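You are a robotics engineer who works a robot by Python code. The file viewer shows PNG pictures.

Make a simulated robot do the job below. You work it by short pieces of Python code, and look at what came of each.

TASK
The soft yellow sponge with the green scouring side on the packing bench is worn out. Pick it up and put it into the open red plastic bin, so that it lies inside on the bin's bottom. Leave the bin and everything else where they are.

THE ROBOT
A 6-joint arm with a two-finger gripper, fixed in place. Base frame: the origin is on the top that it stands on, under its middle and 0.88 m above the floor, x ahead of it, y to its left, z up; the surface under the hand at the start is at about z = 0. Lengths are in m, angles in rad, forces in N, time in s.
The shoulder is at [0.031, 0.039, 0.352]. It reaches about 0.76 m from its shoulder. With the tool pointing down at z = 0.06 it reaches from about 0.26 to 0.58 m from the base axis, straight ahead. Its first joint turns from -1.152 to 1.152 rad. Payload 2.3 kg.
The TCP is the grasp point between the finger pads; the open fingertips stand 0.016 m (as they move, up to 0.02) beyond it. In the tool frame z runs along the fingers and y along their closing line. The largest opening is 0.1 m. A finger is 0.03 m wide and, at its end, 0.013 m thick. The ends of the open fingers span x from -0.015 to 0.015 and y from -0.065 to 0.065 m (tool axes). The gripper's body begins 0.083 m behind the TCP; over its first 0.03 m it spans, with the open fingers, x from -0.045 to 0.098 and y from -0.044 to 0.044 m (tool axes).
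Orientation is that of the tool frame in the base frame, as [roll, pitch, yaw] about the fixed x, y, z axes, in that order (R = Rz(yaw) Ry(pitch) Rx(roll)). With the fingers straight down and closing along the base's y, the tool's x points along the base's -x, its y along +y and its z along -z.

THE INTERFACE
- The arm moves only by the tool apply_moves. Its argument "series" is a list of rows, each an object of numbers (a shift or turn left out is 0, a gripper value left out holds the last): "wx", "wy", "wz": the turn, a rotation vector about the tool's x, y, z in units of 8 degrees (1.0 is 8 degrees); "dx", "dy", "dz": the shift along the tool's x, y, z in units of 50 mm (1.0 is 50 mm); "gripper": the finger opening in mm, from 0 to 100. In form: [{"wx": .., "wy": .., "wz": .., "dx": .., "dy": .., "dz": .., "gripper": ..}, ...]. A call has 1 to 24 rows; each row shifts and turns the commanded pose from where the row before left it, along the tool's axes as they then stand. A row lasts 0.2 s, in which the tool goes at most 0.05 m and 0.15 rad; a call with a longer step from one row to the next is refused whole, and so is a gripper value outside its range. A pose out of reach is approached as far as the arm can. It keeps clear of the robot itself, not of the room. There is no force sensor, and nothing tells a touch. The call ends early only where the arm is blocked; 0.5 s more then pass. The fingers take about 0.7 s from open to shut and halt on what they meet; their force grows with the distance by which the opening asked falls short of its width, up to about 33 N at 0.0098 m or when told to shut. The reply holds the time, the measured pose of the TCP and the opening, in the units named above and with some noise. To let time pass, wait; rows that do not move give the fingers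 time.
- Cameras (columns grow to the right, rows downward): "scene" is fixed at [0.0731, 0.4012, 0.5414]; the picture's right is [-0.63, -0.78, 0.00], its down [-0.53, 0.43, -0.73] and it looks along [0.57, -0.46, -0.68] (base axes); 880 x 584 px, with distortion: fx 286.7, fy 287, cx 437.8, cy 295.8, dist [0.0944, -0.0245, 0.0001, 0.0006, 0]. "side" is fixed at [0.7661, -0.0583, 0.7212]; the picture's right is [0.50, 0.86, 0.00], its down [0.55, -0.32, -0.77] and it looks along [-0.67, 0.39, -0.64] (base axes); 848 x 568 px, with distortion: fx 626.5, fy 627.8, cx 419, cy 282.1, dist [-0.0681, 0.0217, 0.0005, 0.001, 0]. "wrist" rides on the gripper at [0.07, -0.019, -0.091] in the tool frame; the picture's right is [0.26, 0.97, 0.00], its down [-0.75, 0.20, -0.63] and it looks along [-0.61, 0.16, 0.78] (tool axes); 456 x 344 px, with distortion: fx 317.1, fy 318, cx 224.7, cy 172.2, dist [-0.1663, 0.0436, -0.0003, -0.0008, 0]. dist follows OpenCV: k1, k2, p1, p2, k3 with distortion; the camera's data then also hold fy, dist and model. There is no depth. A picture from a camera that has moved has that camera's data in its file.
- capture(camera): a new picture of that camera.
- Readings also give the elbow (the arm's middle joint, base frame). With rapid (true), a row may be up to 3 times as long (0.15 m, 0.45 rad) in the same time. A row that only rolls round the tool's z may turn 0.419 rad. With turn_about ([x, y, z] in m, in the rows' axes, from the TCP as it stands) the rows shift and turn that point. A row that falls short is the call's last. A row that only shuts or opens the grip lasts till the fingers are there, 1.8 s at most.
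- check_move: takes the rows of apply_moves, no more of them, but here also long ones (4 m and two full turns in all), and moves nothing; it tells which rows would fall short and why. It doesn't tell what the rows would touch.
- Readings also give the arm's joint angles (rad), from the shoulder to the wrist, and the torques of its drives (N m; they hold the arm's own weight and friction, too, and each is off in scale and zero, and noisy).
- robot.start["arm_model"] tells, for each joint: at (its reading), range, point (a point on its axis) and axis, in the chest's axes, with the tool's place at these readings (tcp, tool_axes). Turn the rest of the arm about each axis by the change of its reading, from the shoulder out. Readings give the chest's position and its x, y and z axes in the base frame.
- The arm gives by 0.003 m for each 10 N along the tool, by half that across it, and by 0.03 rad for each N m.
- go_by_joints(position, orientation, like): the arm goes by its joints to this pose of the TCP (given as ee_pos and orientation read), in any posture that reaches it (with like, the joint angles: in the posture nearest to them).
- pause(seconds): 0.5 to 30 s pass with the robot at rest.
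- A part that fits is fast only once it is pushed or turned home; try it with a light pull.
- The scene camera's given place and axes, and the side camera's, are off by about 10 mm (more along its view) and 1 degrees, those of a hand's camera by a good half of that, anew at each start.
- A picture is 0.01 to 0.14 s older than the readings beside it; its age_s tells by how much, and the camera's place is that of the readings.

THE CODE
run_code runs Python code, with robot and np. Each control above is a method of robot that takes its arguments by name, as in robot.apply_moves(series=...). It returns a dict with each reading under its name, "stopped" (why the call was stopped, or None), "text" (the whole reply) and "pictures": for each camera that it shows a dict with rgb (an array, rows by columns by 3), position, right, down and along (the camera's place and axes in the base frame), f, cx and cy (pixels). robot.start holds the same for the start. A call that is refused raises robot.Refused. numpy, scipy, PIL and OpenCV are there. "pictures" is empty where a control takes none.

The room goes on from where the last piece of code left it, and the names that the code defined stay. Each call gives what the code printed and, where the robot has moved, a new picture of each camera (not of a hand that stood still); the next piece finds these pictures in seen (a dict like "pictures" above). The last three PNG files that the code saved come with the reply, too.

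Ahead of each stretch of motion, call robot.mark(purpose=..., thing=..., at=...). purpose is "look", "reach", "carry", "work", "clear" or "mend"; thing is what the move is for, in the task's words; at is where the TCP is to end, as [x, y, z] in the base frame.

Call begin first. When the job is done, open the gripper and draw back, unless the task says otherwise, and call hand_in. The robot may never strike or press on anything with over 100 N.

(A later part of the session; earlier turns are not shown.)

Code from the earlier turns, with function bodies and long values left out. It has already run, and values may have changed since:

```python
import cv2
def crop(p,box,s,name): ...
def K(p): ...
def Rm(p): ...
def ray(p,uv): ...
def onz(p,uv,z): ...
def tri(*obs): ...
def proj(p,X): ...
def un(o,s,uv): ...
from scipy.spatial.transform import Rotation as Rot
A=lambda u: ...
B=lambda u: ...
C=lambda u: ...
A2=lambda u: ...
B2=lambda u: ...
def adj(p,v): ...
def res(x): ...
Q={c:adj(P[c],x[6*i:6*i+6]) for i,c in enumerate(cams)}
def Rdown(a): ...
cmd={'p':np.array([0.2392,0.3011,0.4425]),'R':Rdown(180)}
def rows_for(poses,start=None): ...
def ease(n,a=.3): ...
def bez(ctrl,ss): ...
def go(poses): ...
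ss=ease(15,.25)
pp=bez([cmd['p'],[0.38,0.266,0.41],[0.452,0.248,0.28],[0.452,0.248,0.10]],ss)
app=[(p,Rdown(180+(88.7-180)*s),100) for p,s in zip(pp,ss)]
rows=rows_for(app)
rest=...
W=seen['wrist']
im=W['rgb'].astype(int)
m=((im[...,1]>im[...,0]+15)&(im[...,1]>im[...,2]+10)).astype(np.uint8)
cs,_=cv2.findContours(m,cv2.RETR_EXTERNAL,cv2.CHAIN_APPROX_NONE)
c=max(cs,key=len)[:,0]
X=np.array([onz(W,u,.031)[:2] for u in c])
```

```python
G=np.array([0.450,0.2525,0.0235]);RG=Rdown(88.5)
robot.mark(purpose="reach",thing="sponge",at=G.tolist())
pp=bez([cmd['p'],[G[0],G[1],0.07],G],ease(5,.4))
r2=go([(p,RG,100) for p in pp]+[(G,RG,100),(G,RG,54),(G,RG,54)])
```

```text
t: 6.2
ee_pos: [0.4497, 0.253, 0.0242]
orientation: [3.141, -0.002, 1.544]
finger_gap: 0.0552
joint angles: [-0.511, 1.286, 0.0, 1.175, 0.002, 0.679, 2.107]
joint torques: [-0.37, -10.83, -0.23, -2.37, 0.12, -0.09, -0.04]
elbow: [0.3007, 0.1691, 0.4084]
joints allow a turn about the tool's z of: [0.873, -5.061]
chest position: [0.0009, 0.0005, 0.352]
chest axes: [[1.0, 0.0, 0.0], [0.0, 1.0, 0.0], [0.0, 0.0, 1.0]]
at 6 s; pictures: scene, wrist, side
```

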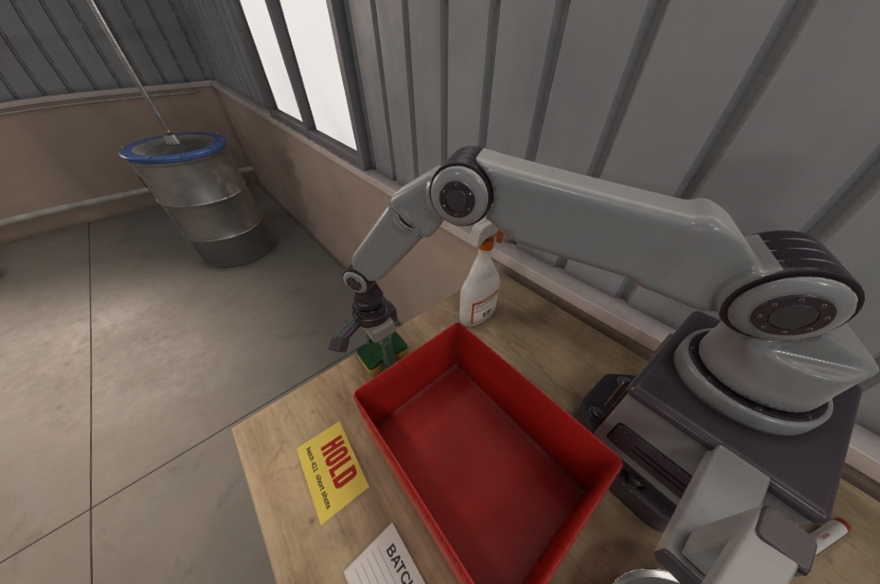

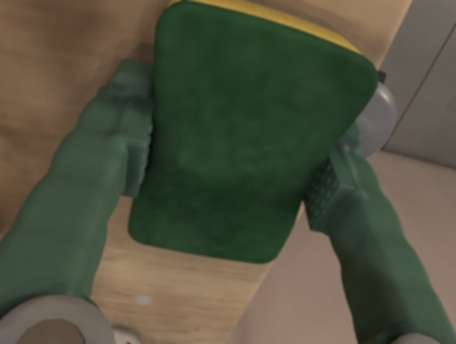

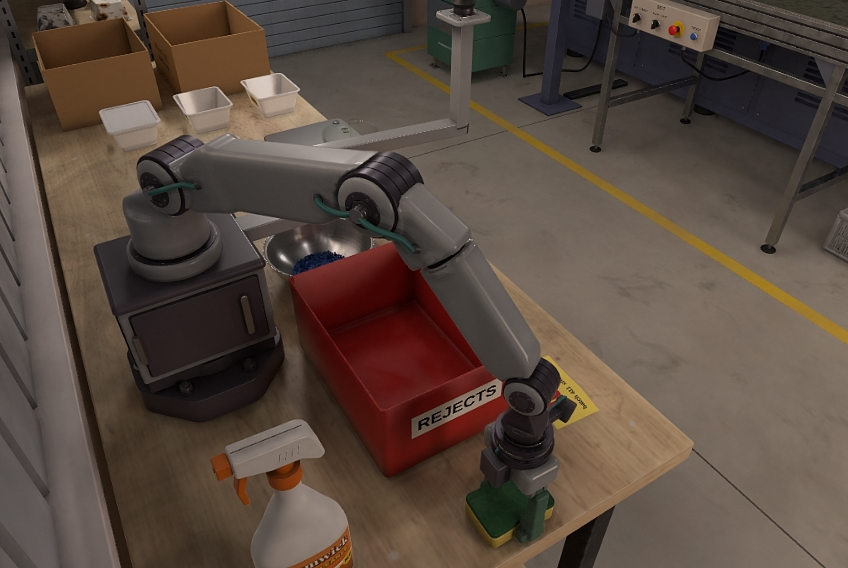

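```python
H=np.array([0.21,0.224,0.15])
pp=bez([G,[0.455,0.2525,0.20],[0.43,0.25,0.27],[0.22,0.225,0.29],[0.208,0.224,0.23],H],ease(16,.25))
print(pp)
near=pp[(pp[:,0]>0.325-0.06)&(pp[:,0]<0.325+0.06)]
car=[(p,RG,None) for p in pp]
ck=robot.check_move(series=rows_for(car))['text'];print(ck,near[:,2].min())
if near[:,2].min()>0.195 and 'every row' in ck:
    robot.mark(purpose="carry",thing="sponge",at=H.tolist())
    r3=go(car)
```

```text
[[0.4502 0.2525 0.0305]
 [0.4504 0.2525 0.0503]
 [0.4498 0.2523 0.08  ]
 [0.4466 0.2519 0.1148]
 [0.4387 0.2509 0.1496]
 [0.4244 0.2492 0.1822]
 [0.4024 0.2466 0.2101]
 [0.3739 0.2432 0.2311]
 [0.3411 0.2394 0.2445]
 [0.3061 0.2353 0.25  ]
 [0.2709 0.2312 0.2469]
 [0.2387 0.2274 0.2326]
 [0.2173 0.2249 0.2056]
 [0.2105 0.2241 0.1768]
 [0.2099 0.224  0.157 ]
 [0.21   0.224  0.15  ]]
every row is in reach 0.2310989007781294
t: 9.9
ee_pos: [0.2104, 0.2239, 0.1496]
orientation: [3.141, 0.0, 1.544]
finger_gap: 0.0552
joint angles: [-0.815, 0.541, 0.0, 2.365, 0.005, 0.236, 2.407]
joint torques: [0.34, -6.34, -0.09, -0.54, 0.18, -0.19, -0.05]
elbow: [0.1548, 0.162, 0.5958]
joints allow a turn about the tool's z of: [0.524, -5.411]
chest position: [0.0009, 0.0005, 0.352]
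chest axes: [[1.0, 0.0, 0.0], [0.0, 1.0, 0.0], [0.0, 0.0, 1.0]]
at 10 s; pictures: scene, wrist, side
```

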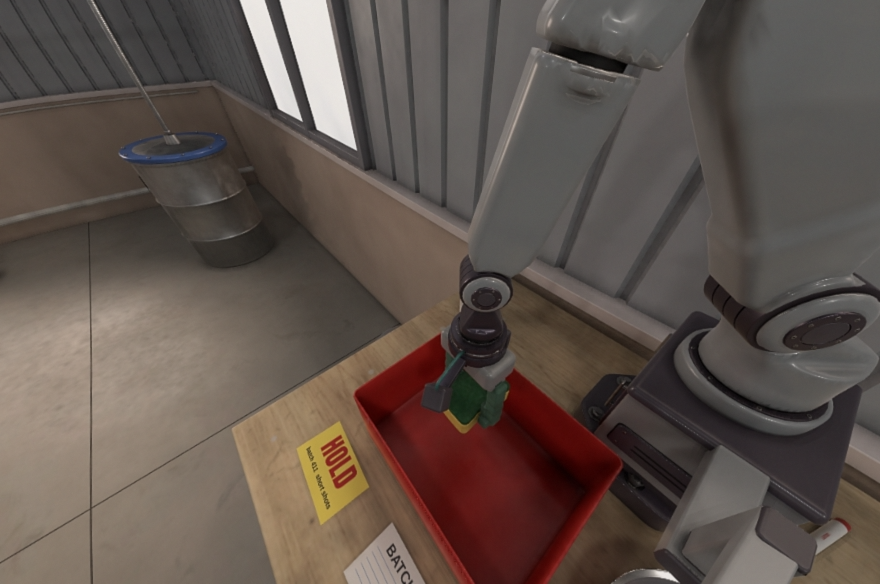

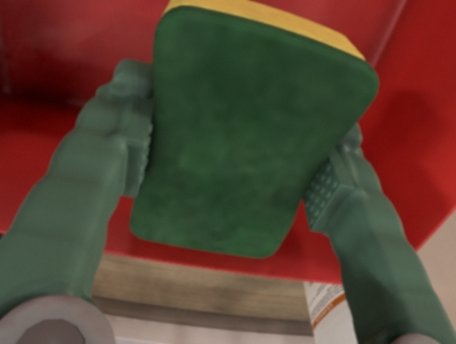

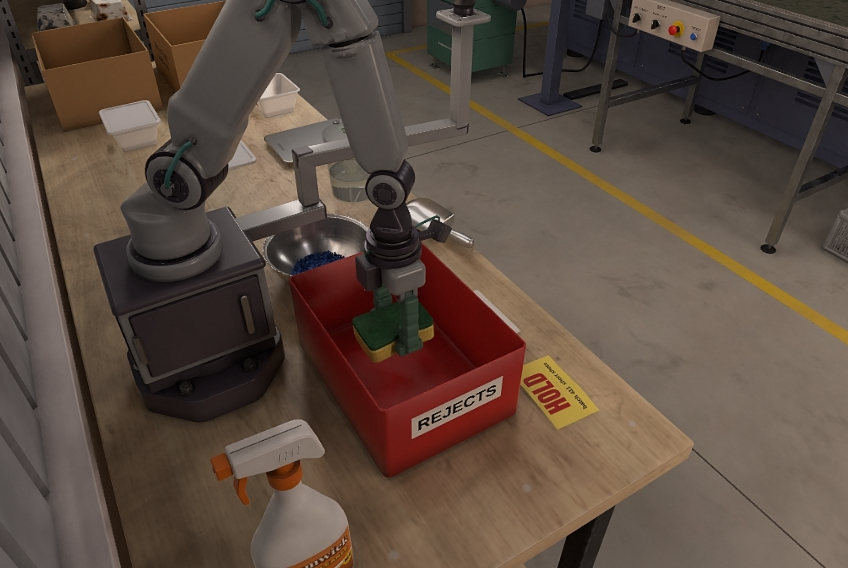

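```python
W=seen['wrist']
for uv in [(104,252),(200,265),(340,283)]: print(uv,onz(W,uv,.14))
print('floor edge',onz(W,(10,93),.004),onz(W,(80,102),.004),onz(W,(374,62),.004),onz(W,(404,2),.004))
print('cam',tri((Q['side'],(440,231)),(Q['scene'],(436,397))))
print('box',tri((Q['side'],(367,273)),(Q['scene'],(500,340))))
for c,u in [('scene',B2((503,260))),('scene',B2((1018,770))),('side',A2((573,365)))]:
    print([onz(Q[c],u,z) for z in (0,.004,.008)])
crop(seen['side'],(280,180,540,480),4,'a.png')
crop(seen['wrist'],(0,0,456,344),2,'b.png')
```

```text
(104, 252) [0.1629 0.1455 0.14  ]
(200, 265) [0.2152 0.1476 0.14  ]
(340, 283) [0.3013 0.1465 0.14  ]
floor edge [0.0386 0.1491 0.004 ] [0.102  0.1526 0.004 ] [0.3271 0.2424 0.004 ] [0.328  0.2902 0.004 ]
cam (array([0.1892, 0.306 , 0.2583]), [0.0, 0.0])
box (array([0.2026, 0.1897, 0.2448]), [0.0018, 0.0018])
[array([0.3273, 0.143 , 0.    ]), array([0.3254, 0.1449, 0.004 ]), array([0.3235, 0.1467, 0.008 ])]
[array([0.0329, 0.1429, 0.    ]), array([0.0331, 0.1448, 0.004 ]), array([0.0334, 0.1466, 0.008 ])]
[array([0.0317, 0.3535, 0.    ]), array([0.0357, 0.3512, 0.004 ]), array([0.0397, 0.3489, 0.008 ])]
at 10 s; pictures: a.png, b.png
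```

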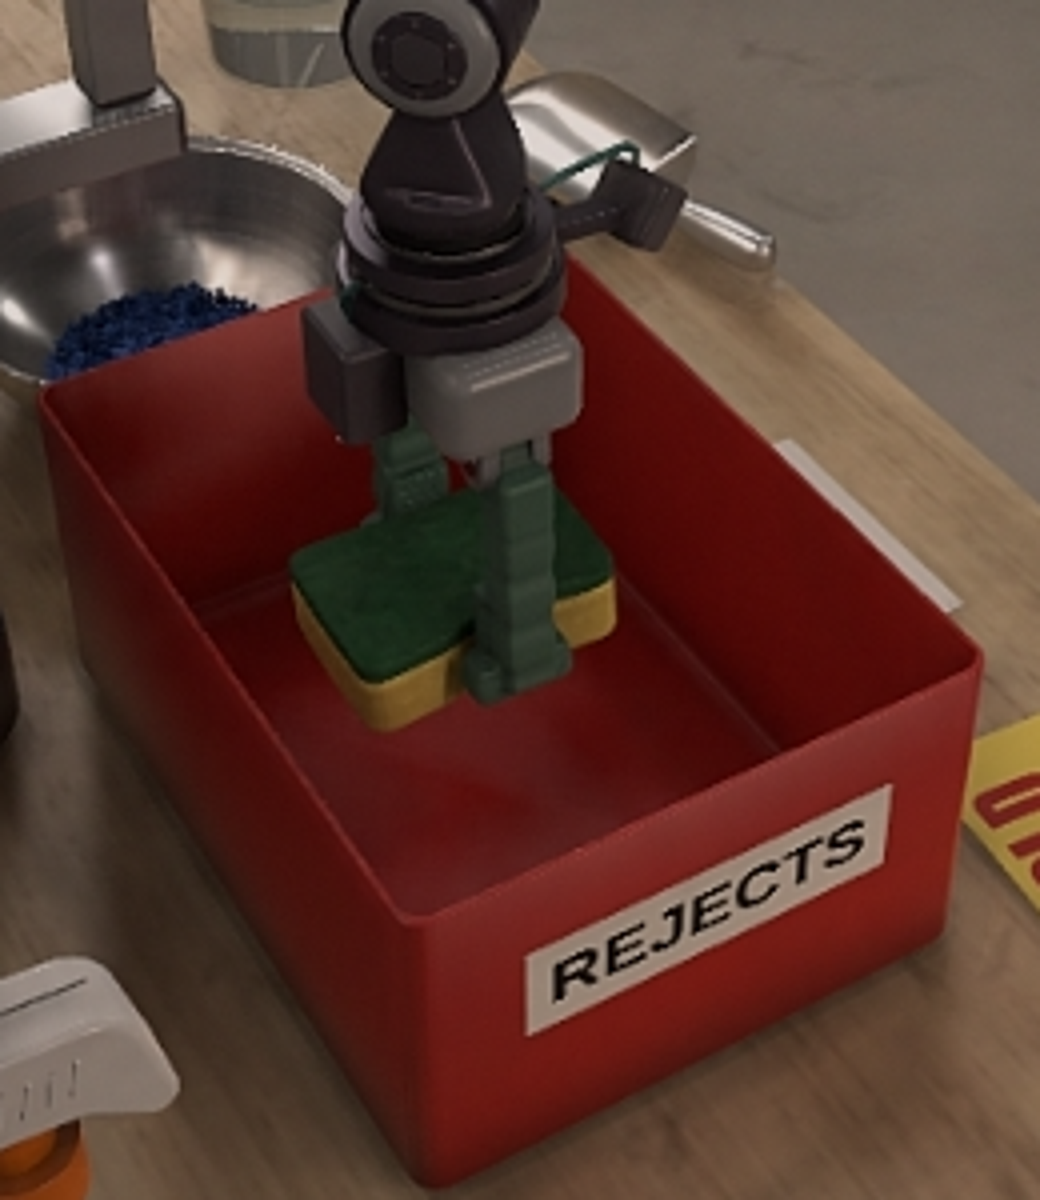

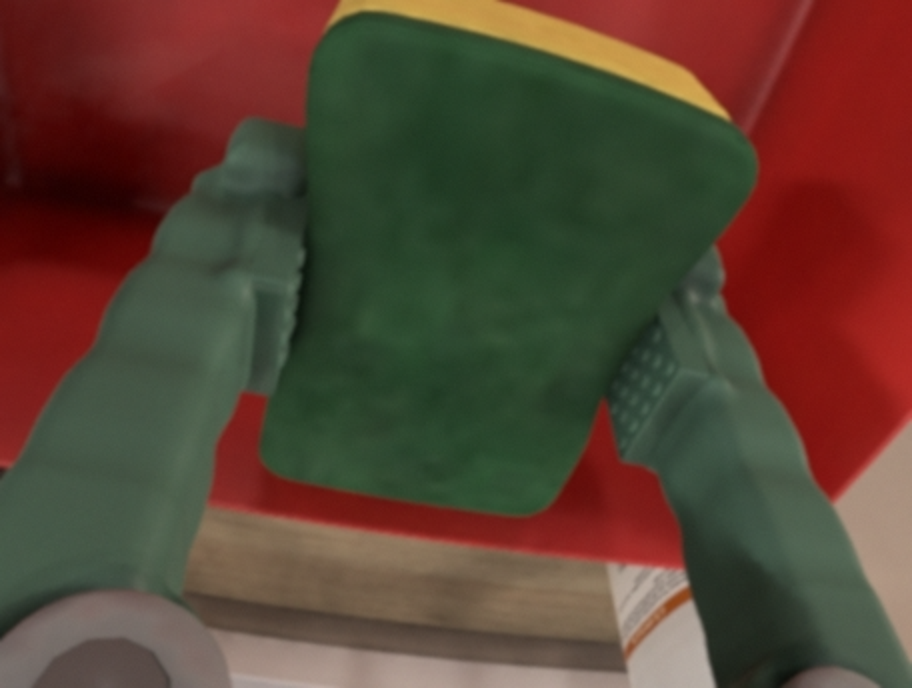

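```python
D=np.array([0.21,0.226,0.0285])
pp=bez([cmd['p'],D],ease(6,.4))
dn=[(p,RG,None) for p in pp]
ck=robot.check_move(series=rows_for(dn))['text'];print(ck)
if 'every row' in ck:
    robot.mark(purpose="carry",thing="sponge",at=D.tolist())
    r4=go(dn)
```

```text
every row is in reach
t: 11.5
ee_pos: [0.2096, 0.2274, 0.0273]
orientation: [3.141, 0.0, 1.546]
finger_gap: 0.0552
joint angles: [-0.822, 1.019, 0.0, 2.264, -0.007, -0.143, 2.426]
joint torques: [0.52, -7.15, -0.17, 0.78, 0.14, -0.1, -0.03]
elbow: [0.2139, 0.2344, 0.4838]
joints allow a turn about the tool's z of: [0.524, -5.411]
chest position: [0.0009, 0.0005, 0.352]
chest axes: [[1.0, 0.0, 0.0], [0.0, 1.0, 0.0], [0.0, 0.0, 1.0]]
at 11 s; pictures: scene, wrist, side
```

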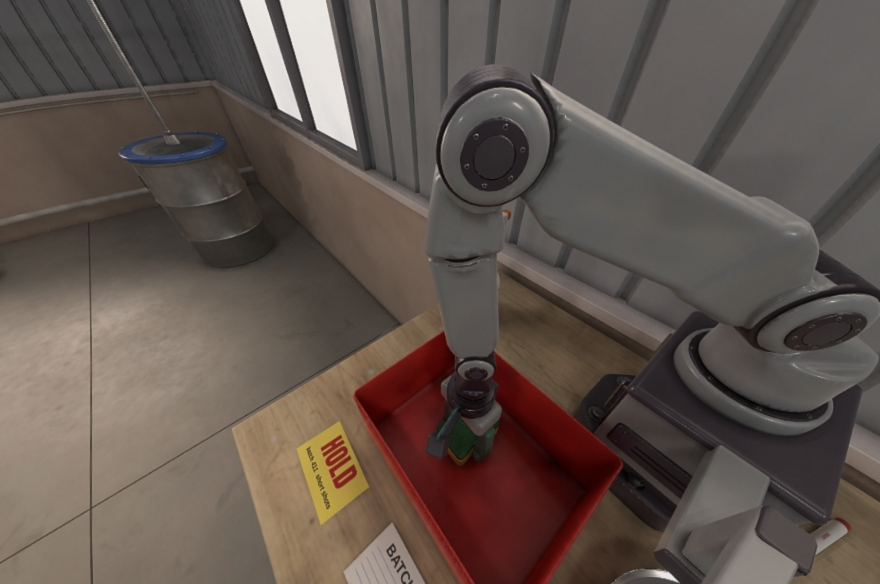

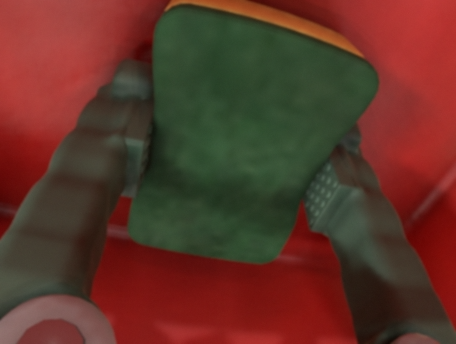

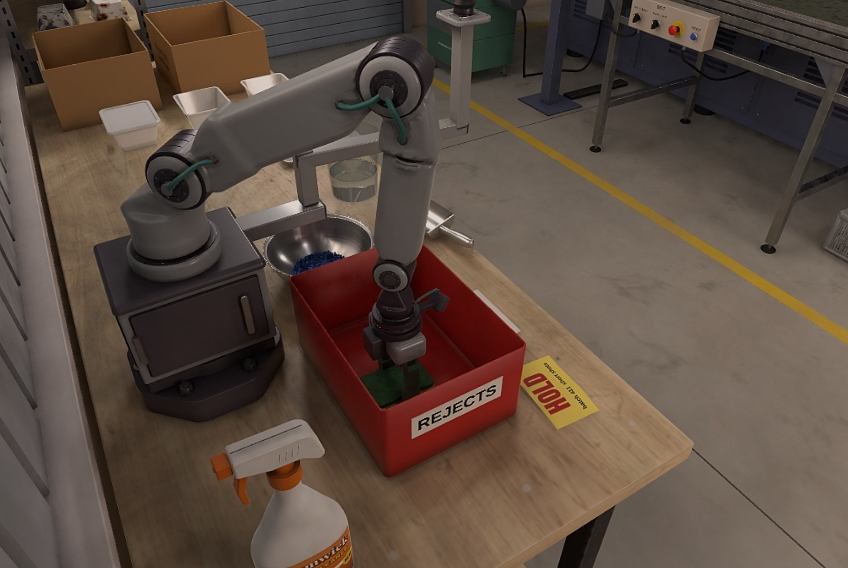

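```python
U=np.array([0.215,0.23,0.28])
pp=bez([D,[0.21,0.226,0.18],U],ease(9,.35))
up=[(D,RG,100)]+[(p,RG,100) for p in pp]
ck=robot.check_move(series=rows_for(up))['text'];print(ck)
if 'every row' in ck:
    robot.mark(purpose="clear",thing="sponge",at=U.tolist())
    r5=go(up)
```

```text
every row is in reach
t: 14.3
ee_pos: [0.2158, 0.2293, 0.2796]
orientation: [3.139, -0.002, 1.544]
finger_gap: 0.0999
joint angles: [-0.813, 0.152, 0.0, 2.178, 0.002, 0.812, 2.41]
joint torques: [-0.37, -4.47, -0.31, -2.75, 0.09, -0.07, 0.03]
elbow: [0.0804, 0.0873, 0.6429]
joints allow a turn about the tool's z of: [0.524, -5.411]
chest position: [0.0009, 0.0005, 0.352]
chest axes: [[1.0, 0.0, 0.0], [0.0, 1.0, 0.0], [0.0, 0.0, 1.0]]
at 14 s; pictures: scene, wrist, side
```

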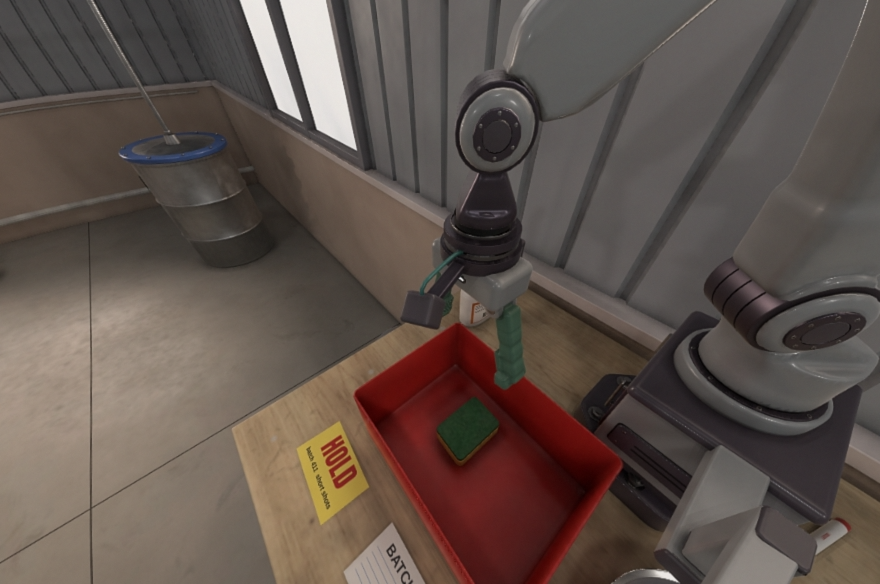

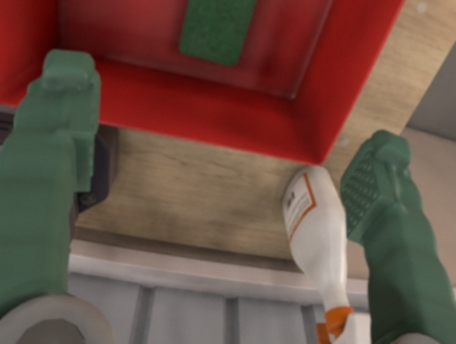

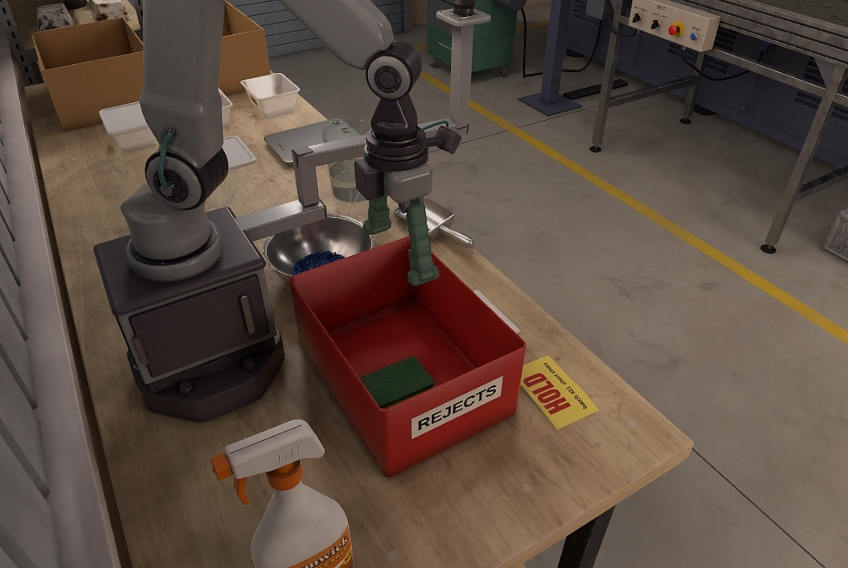

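Request:
hand_in()

```text
Handed in.
```

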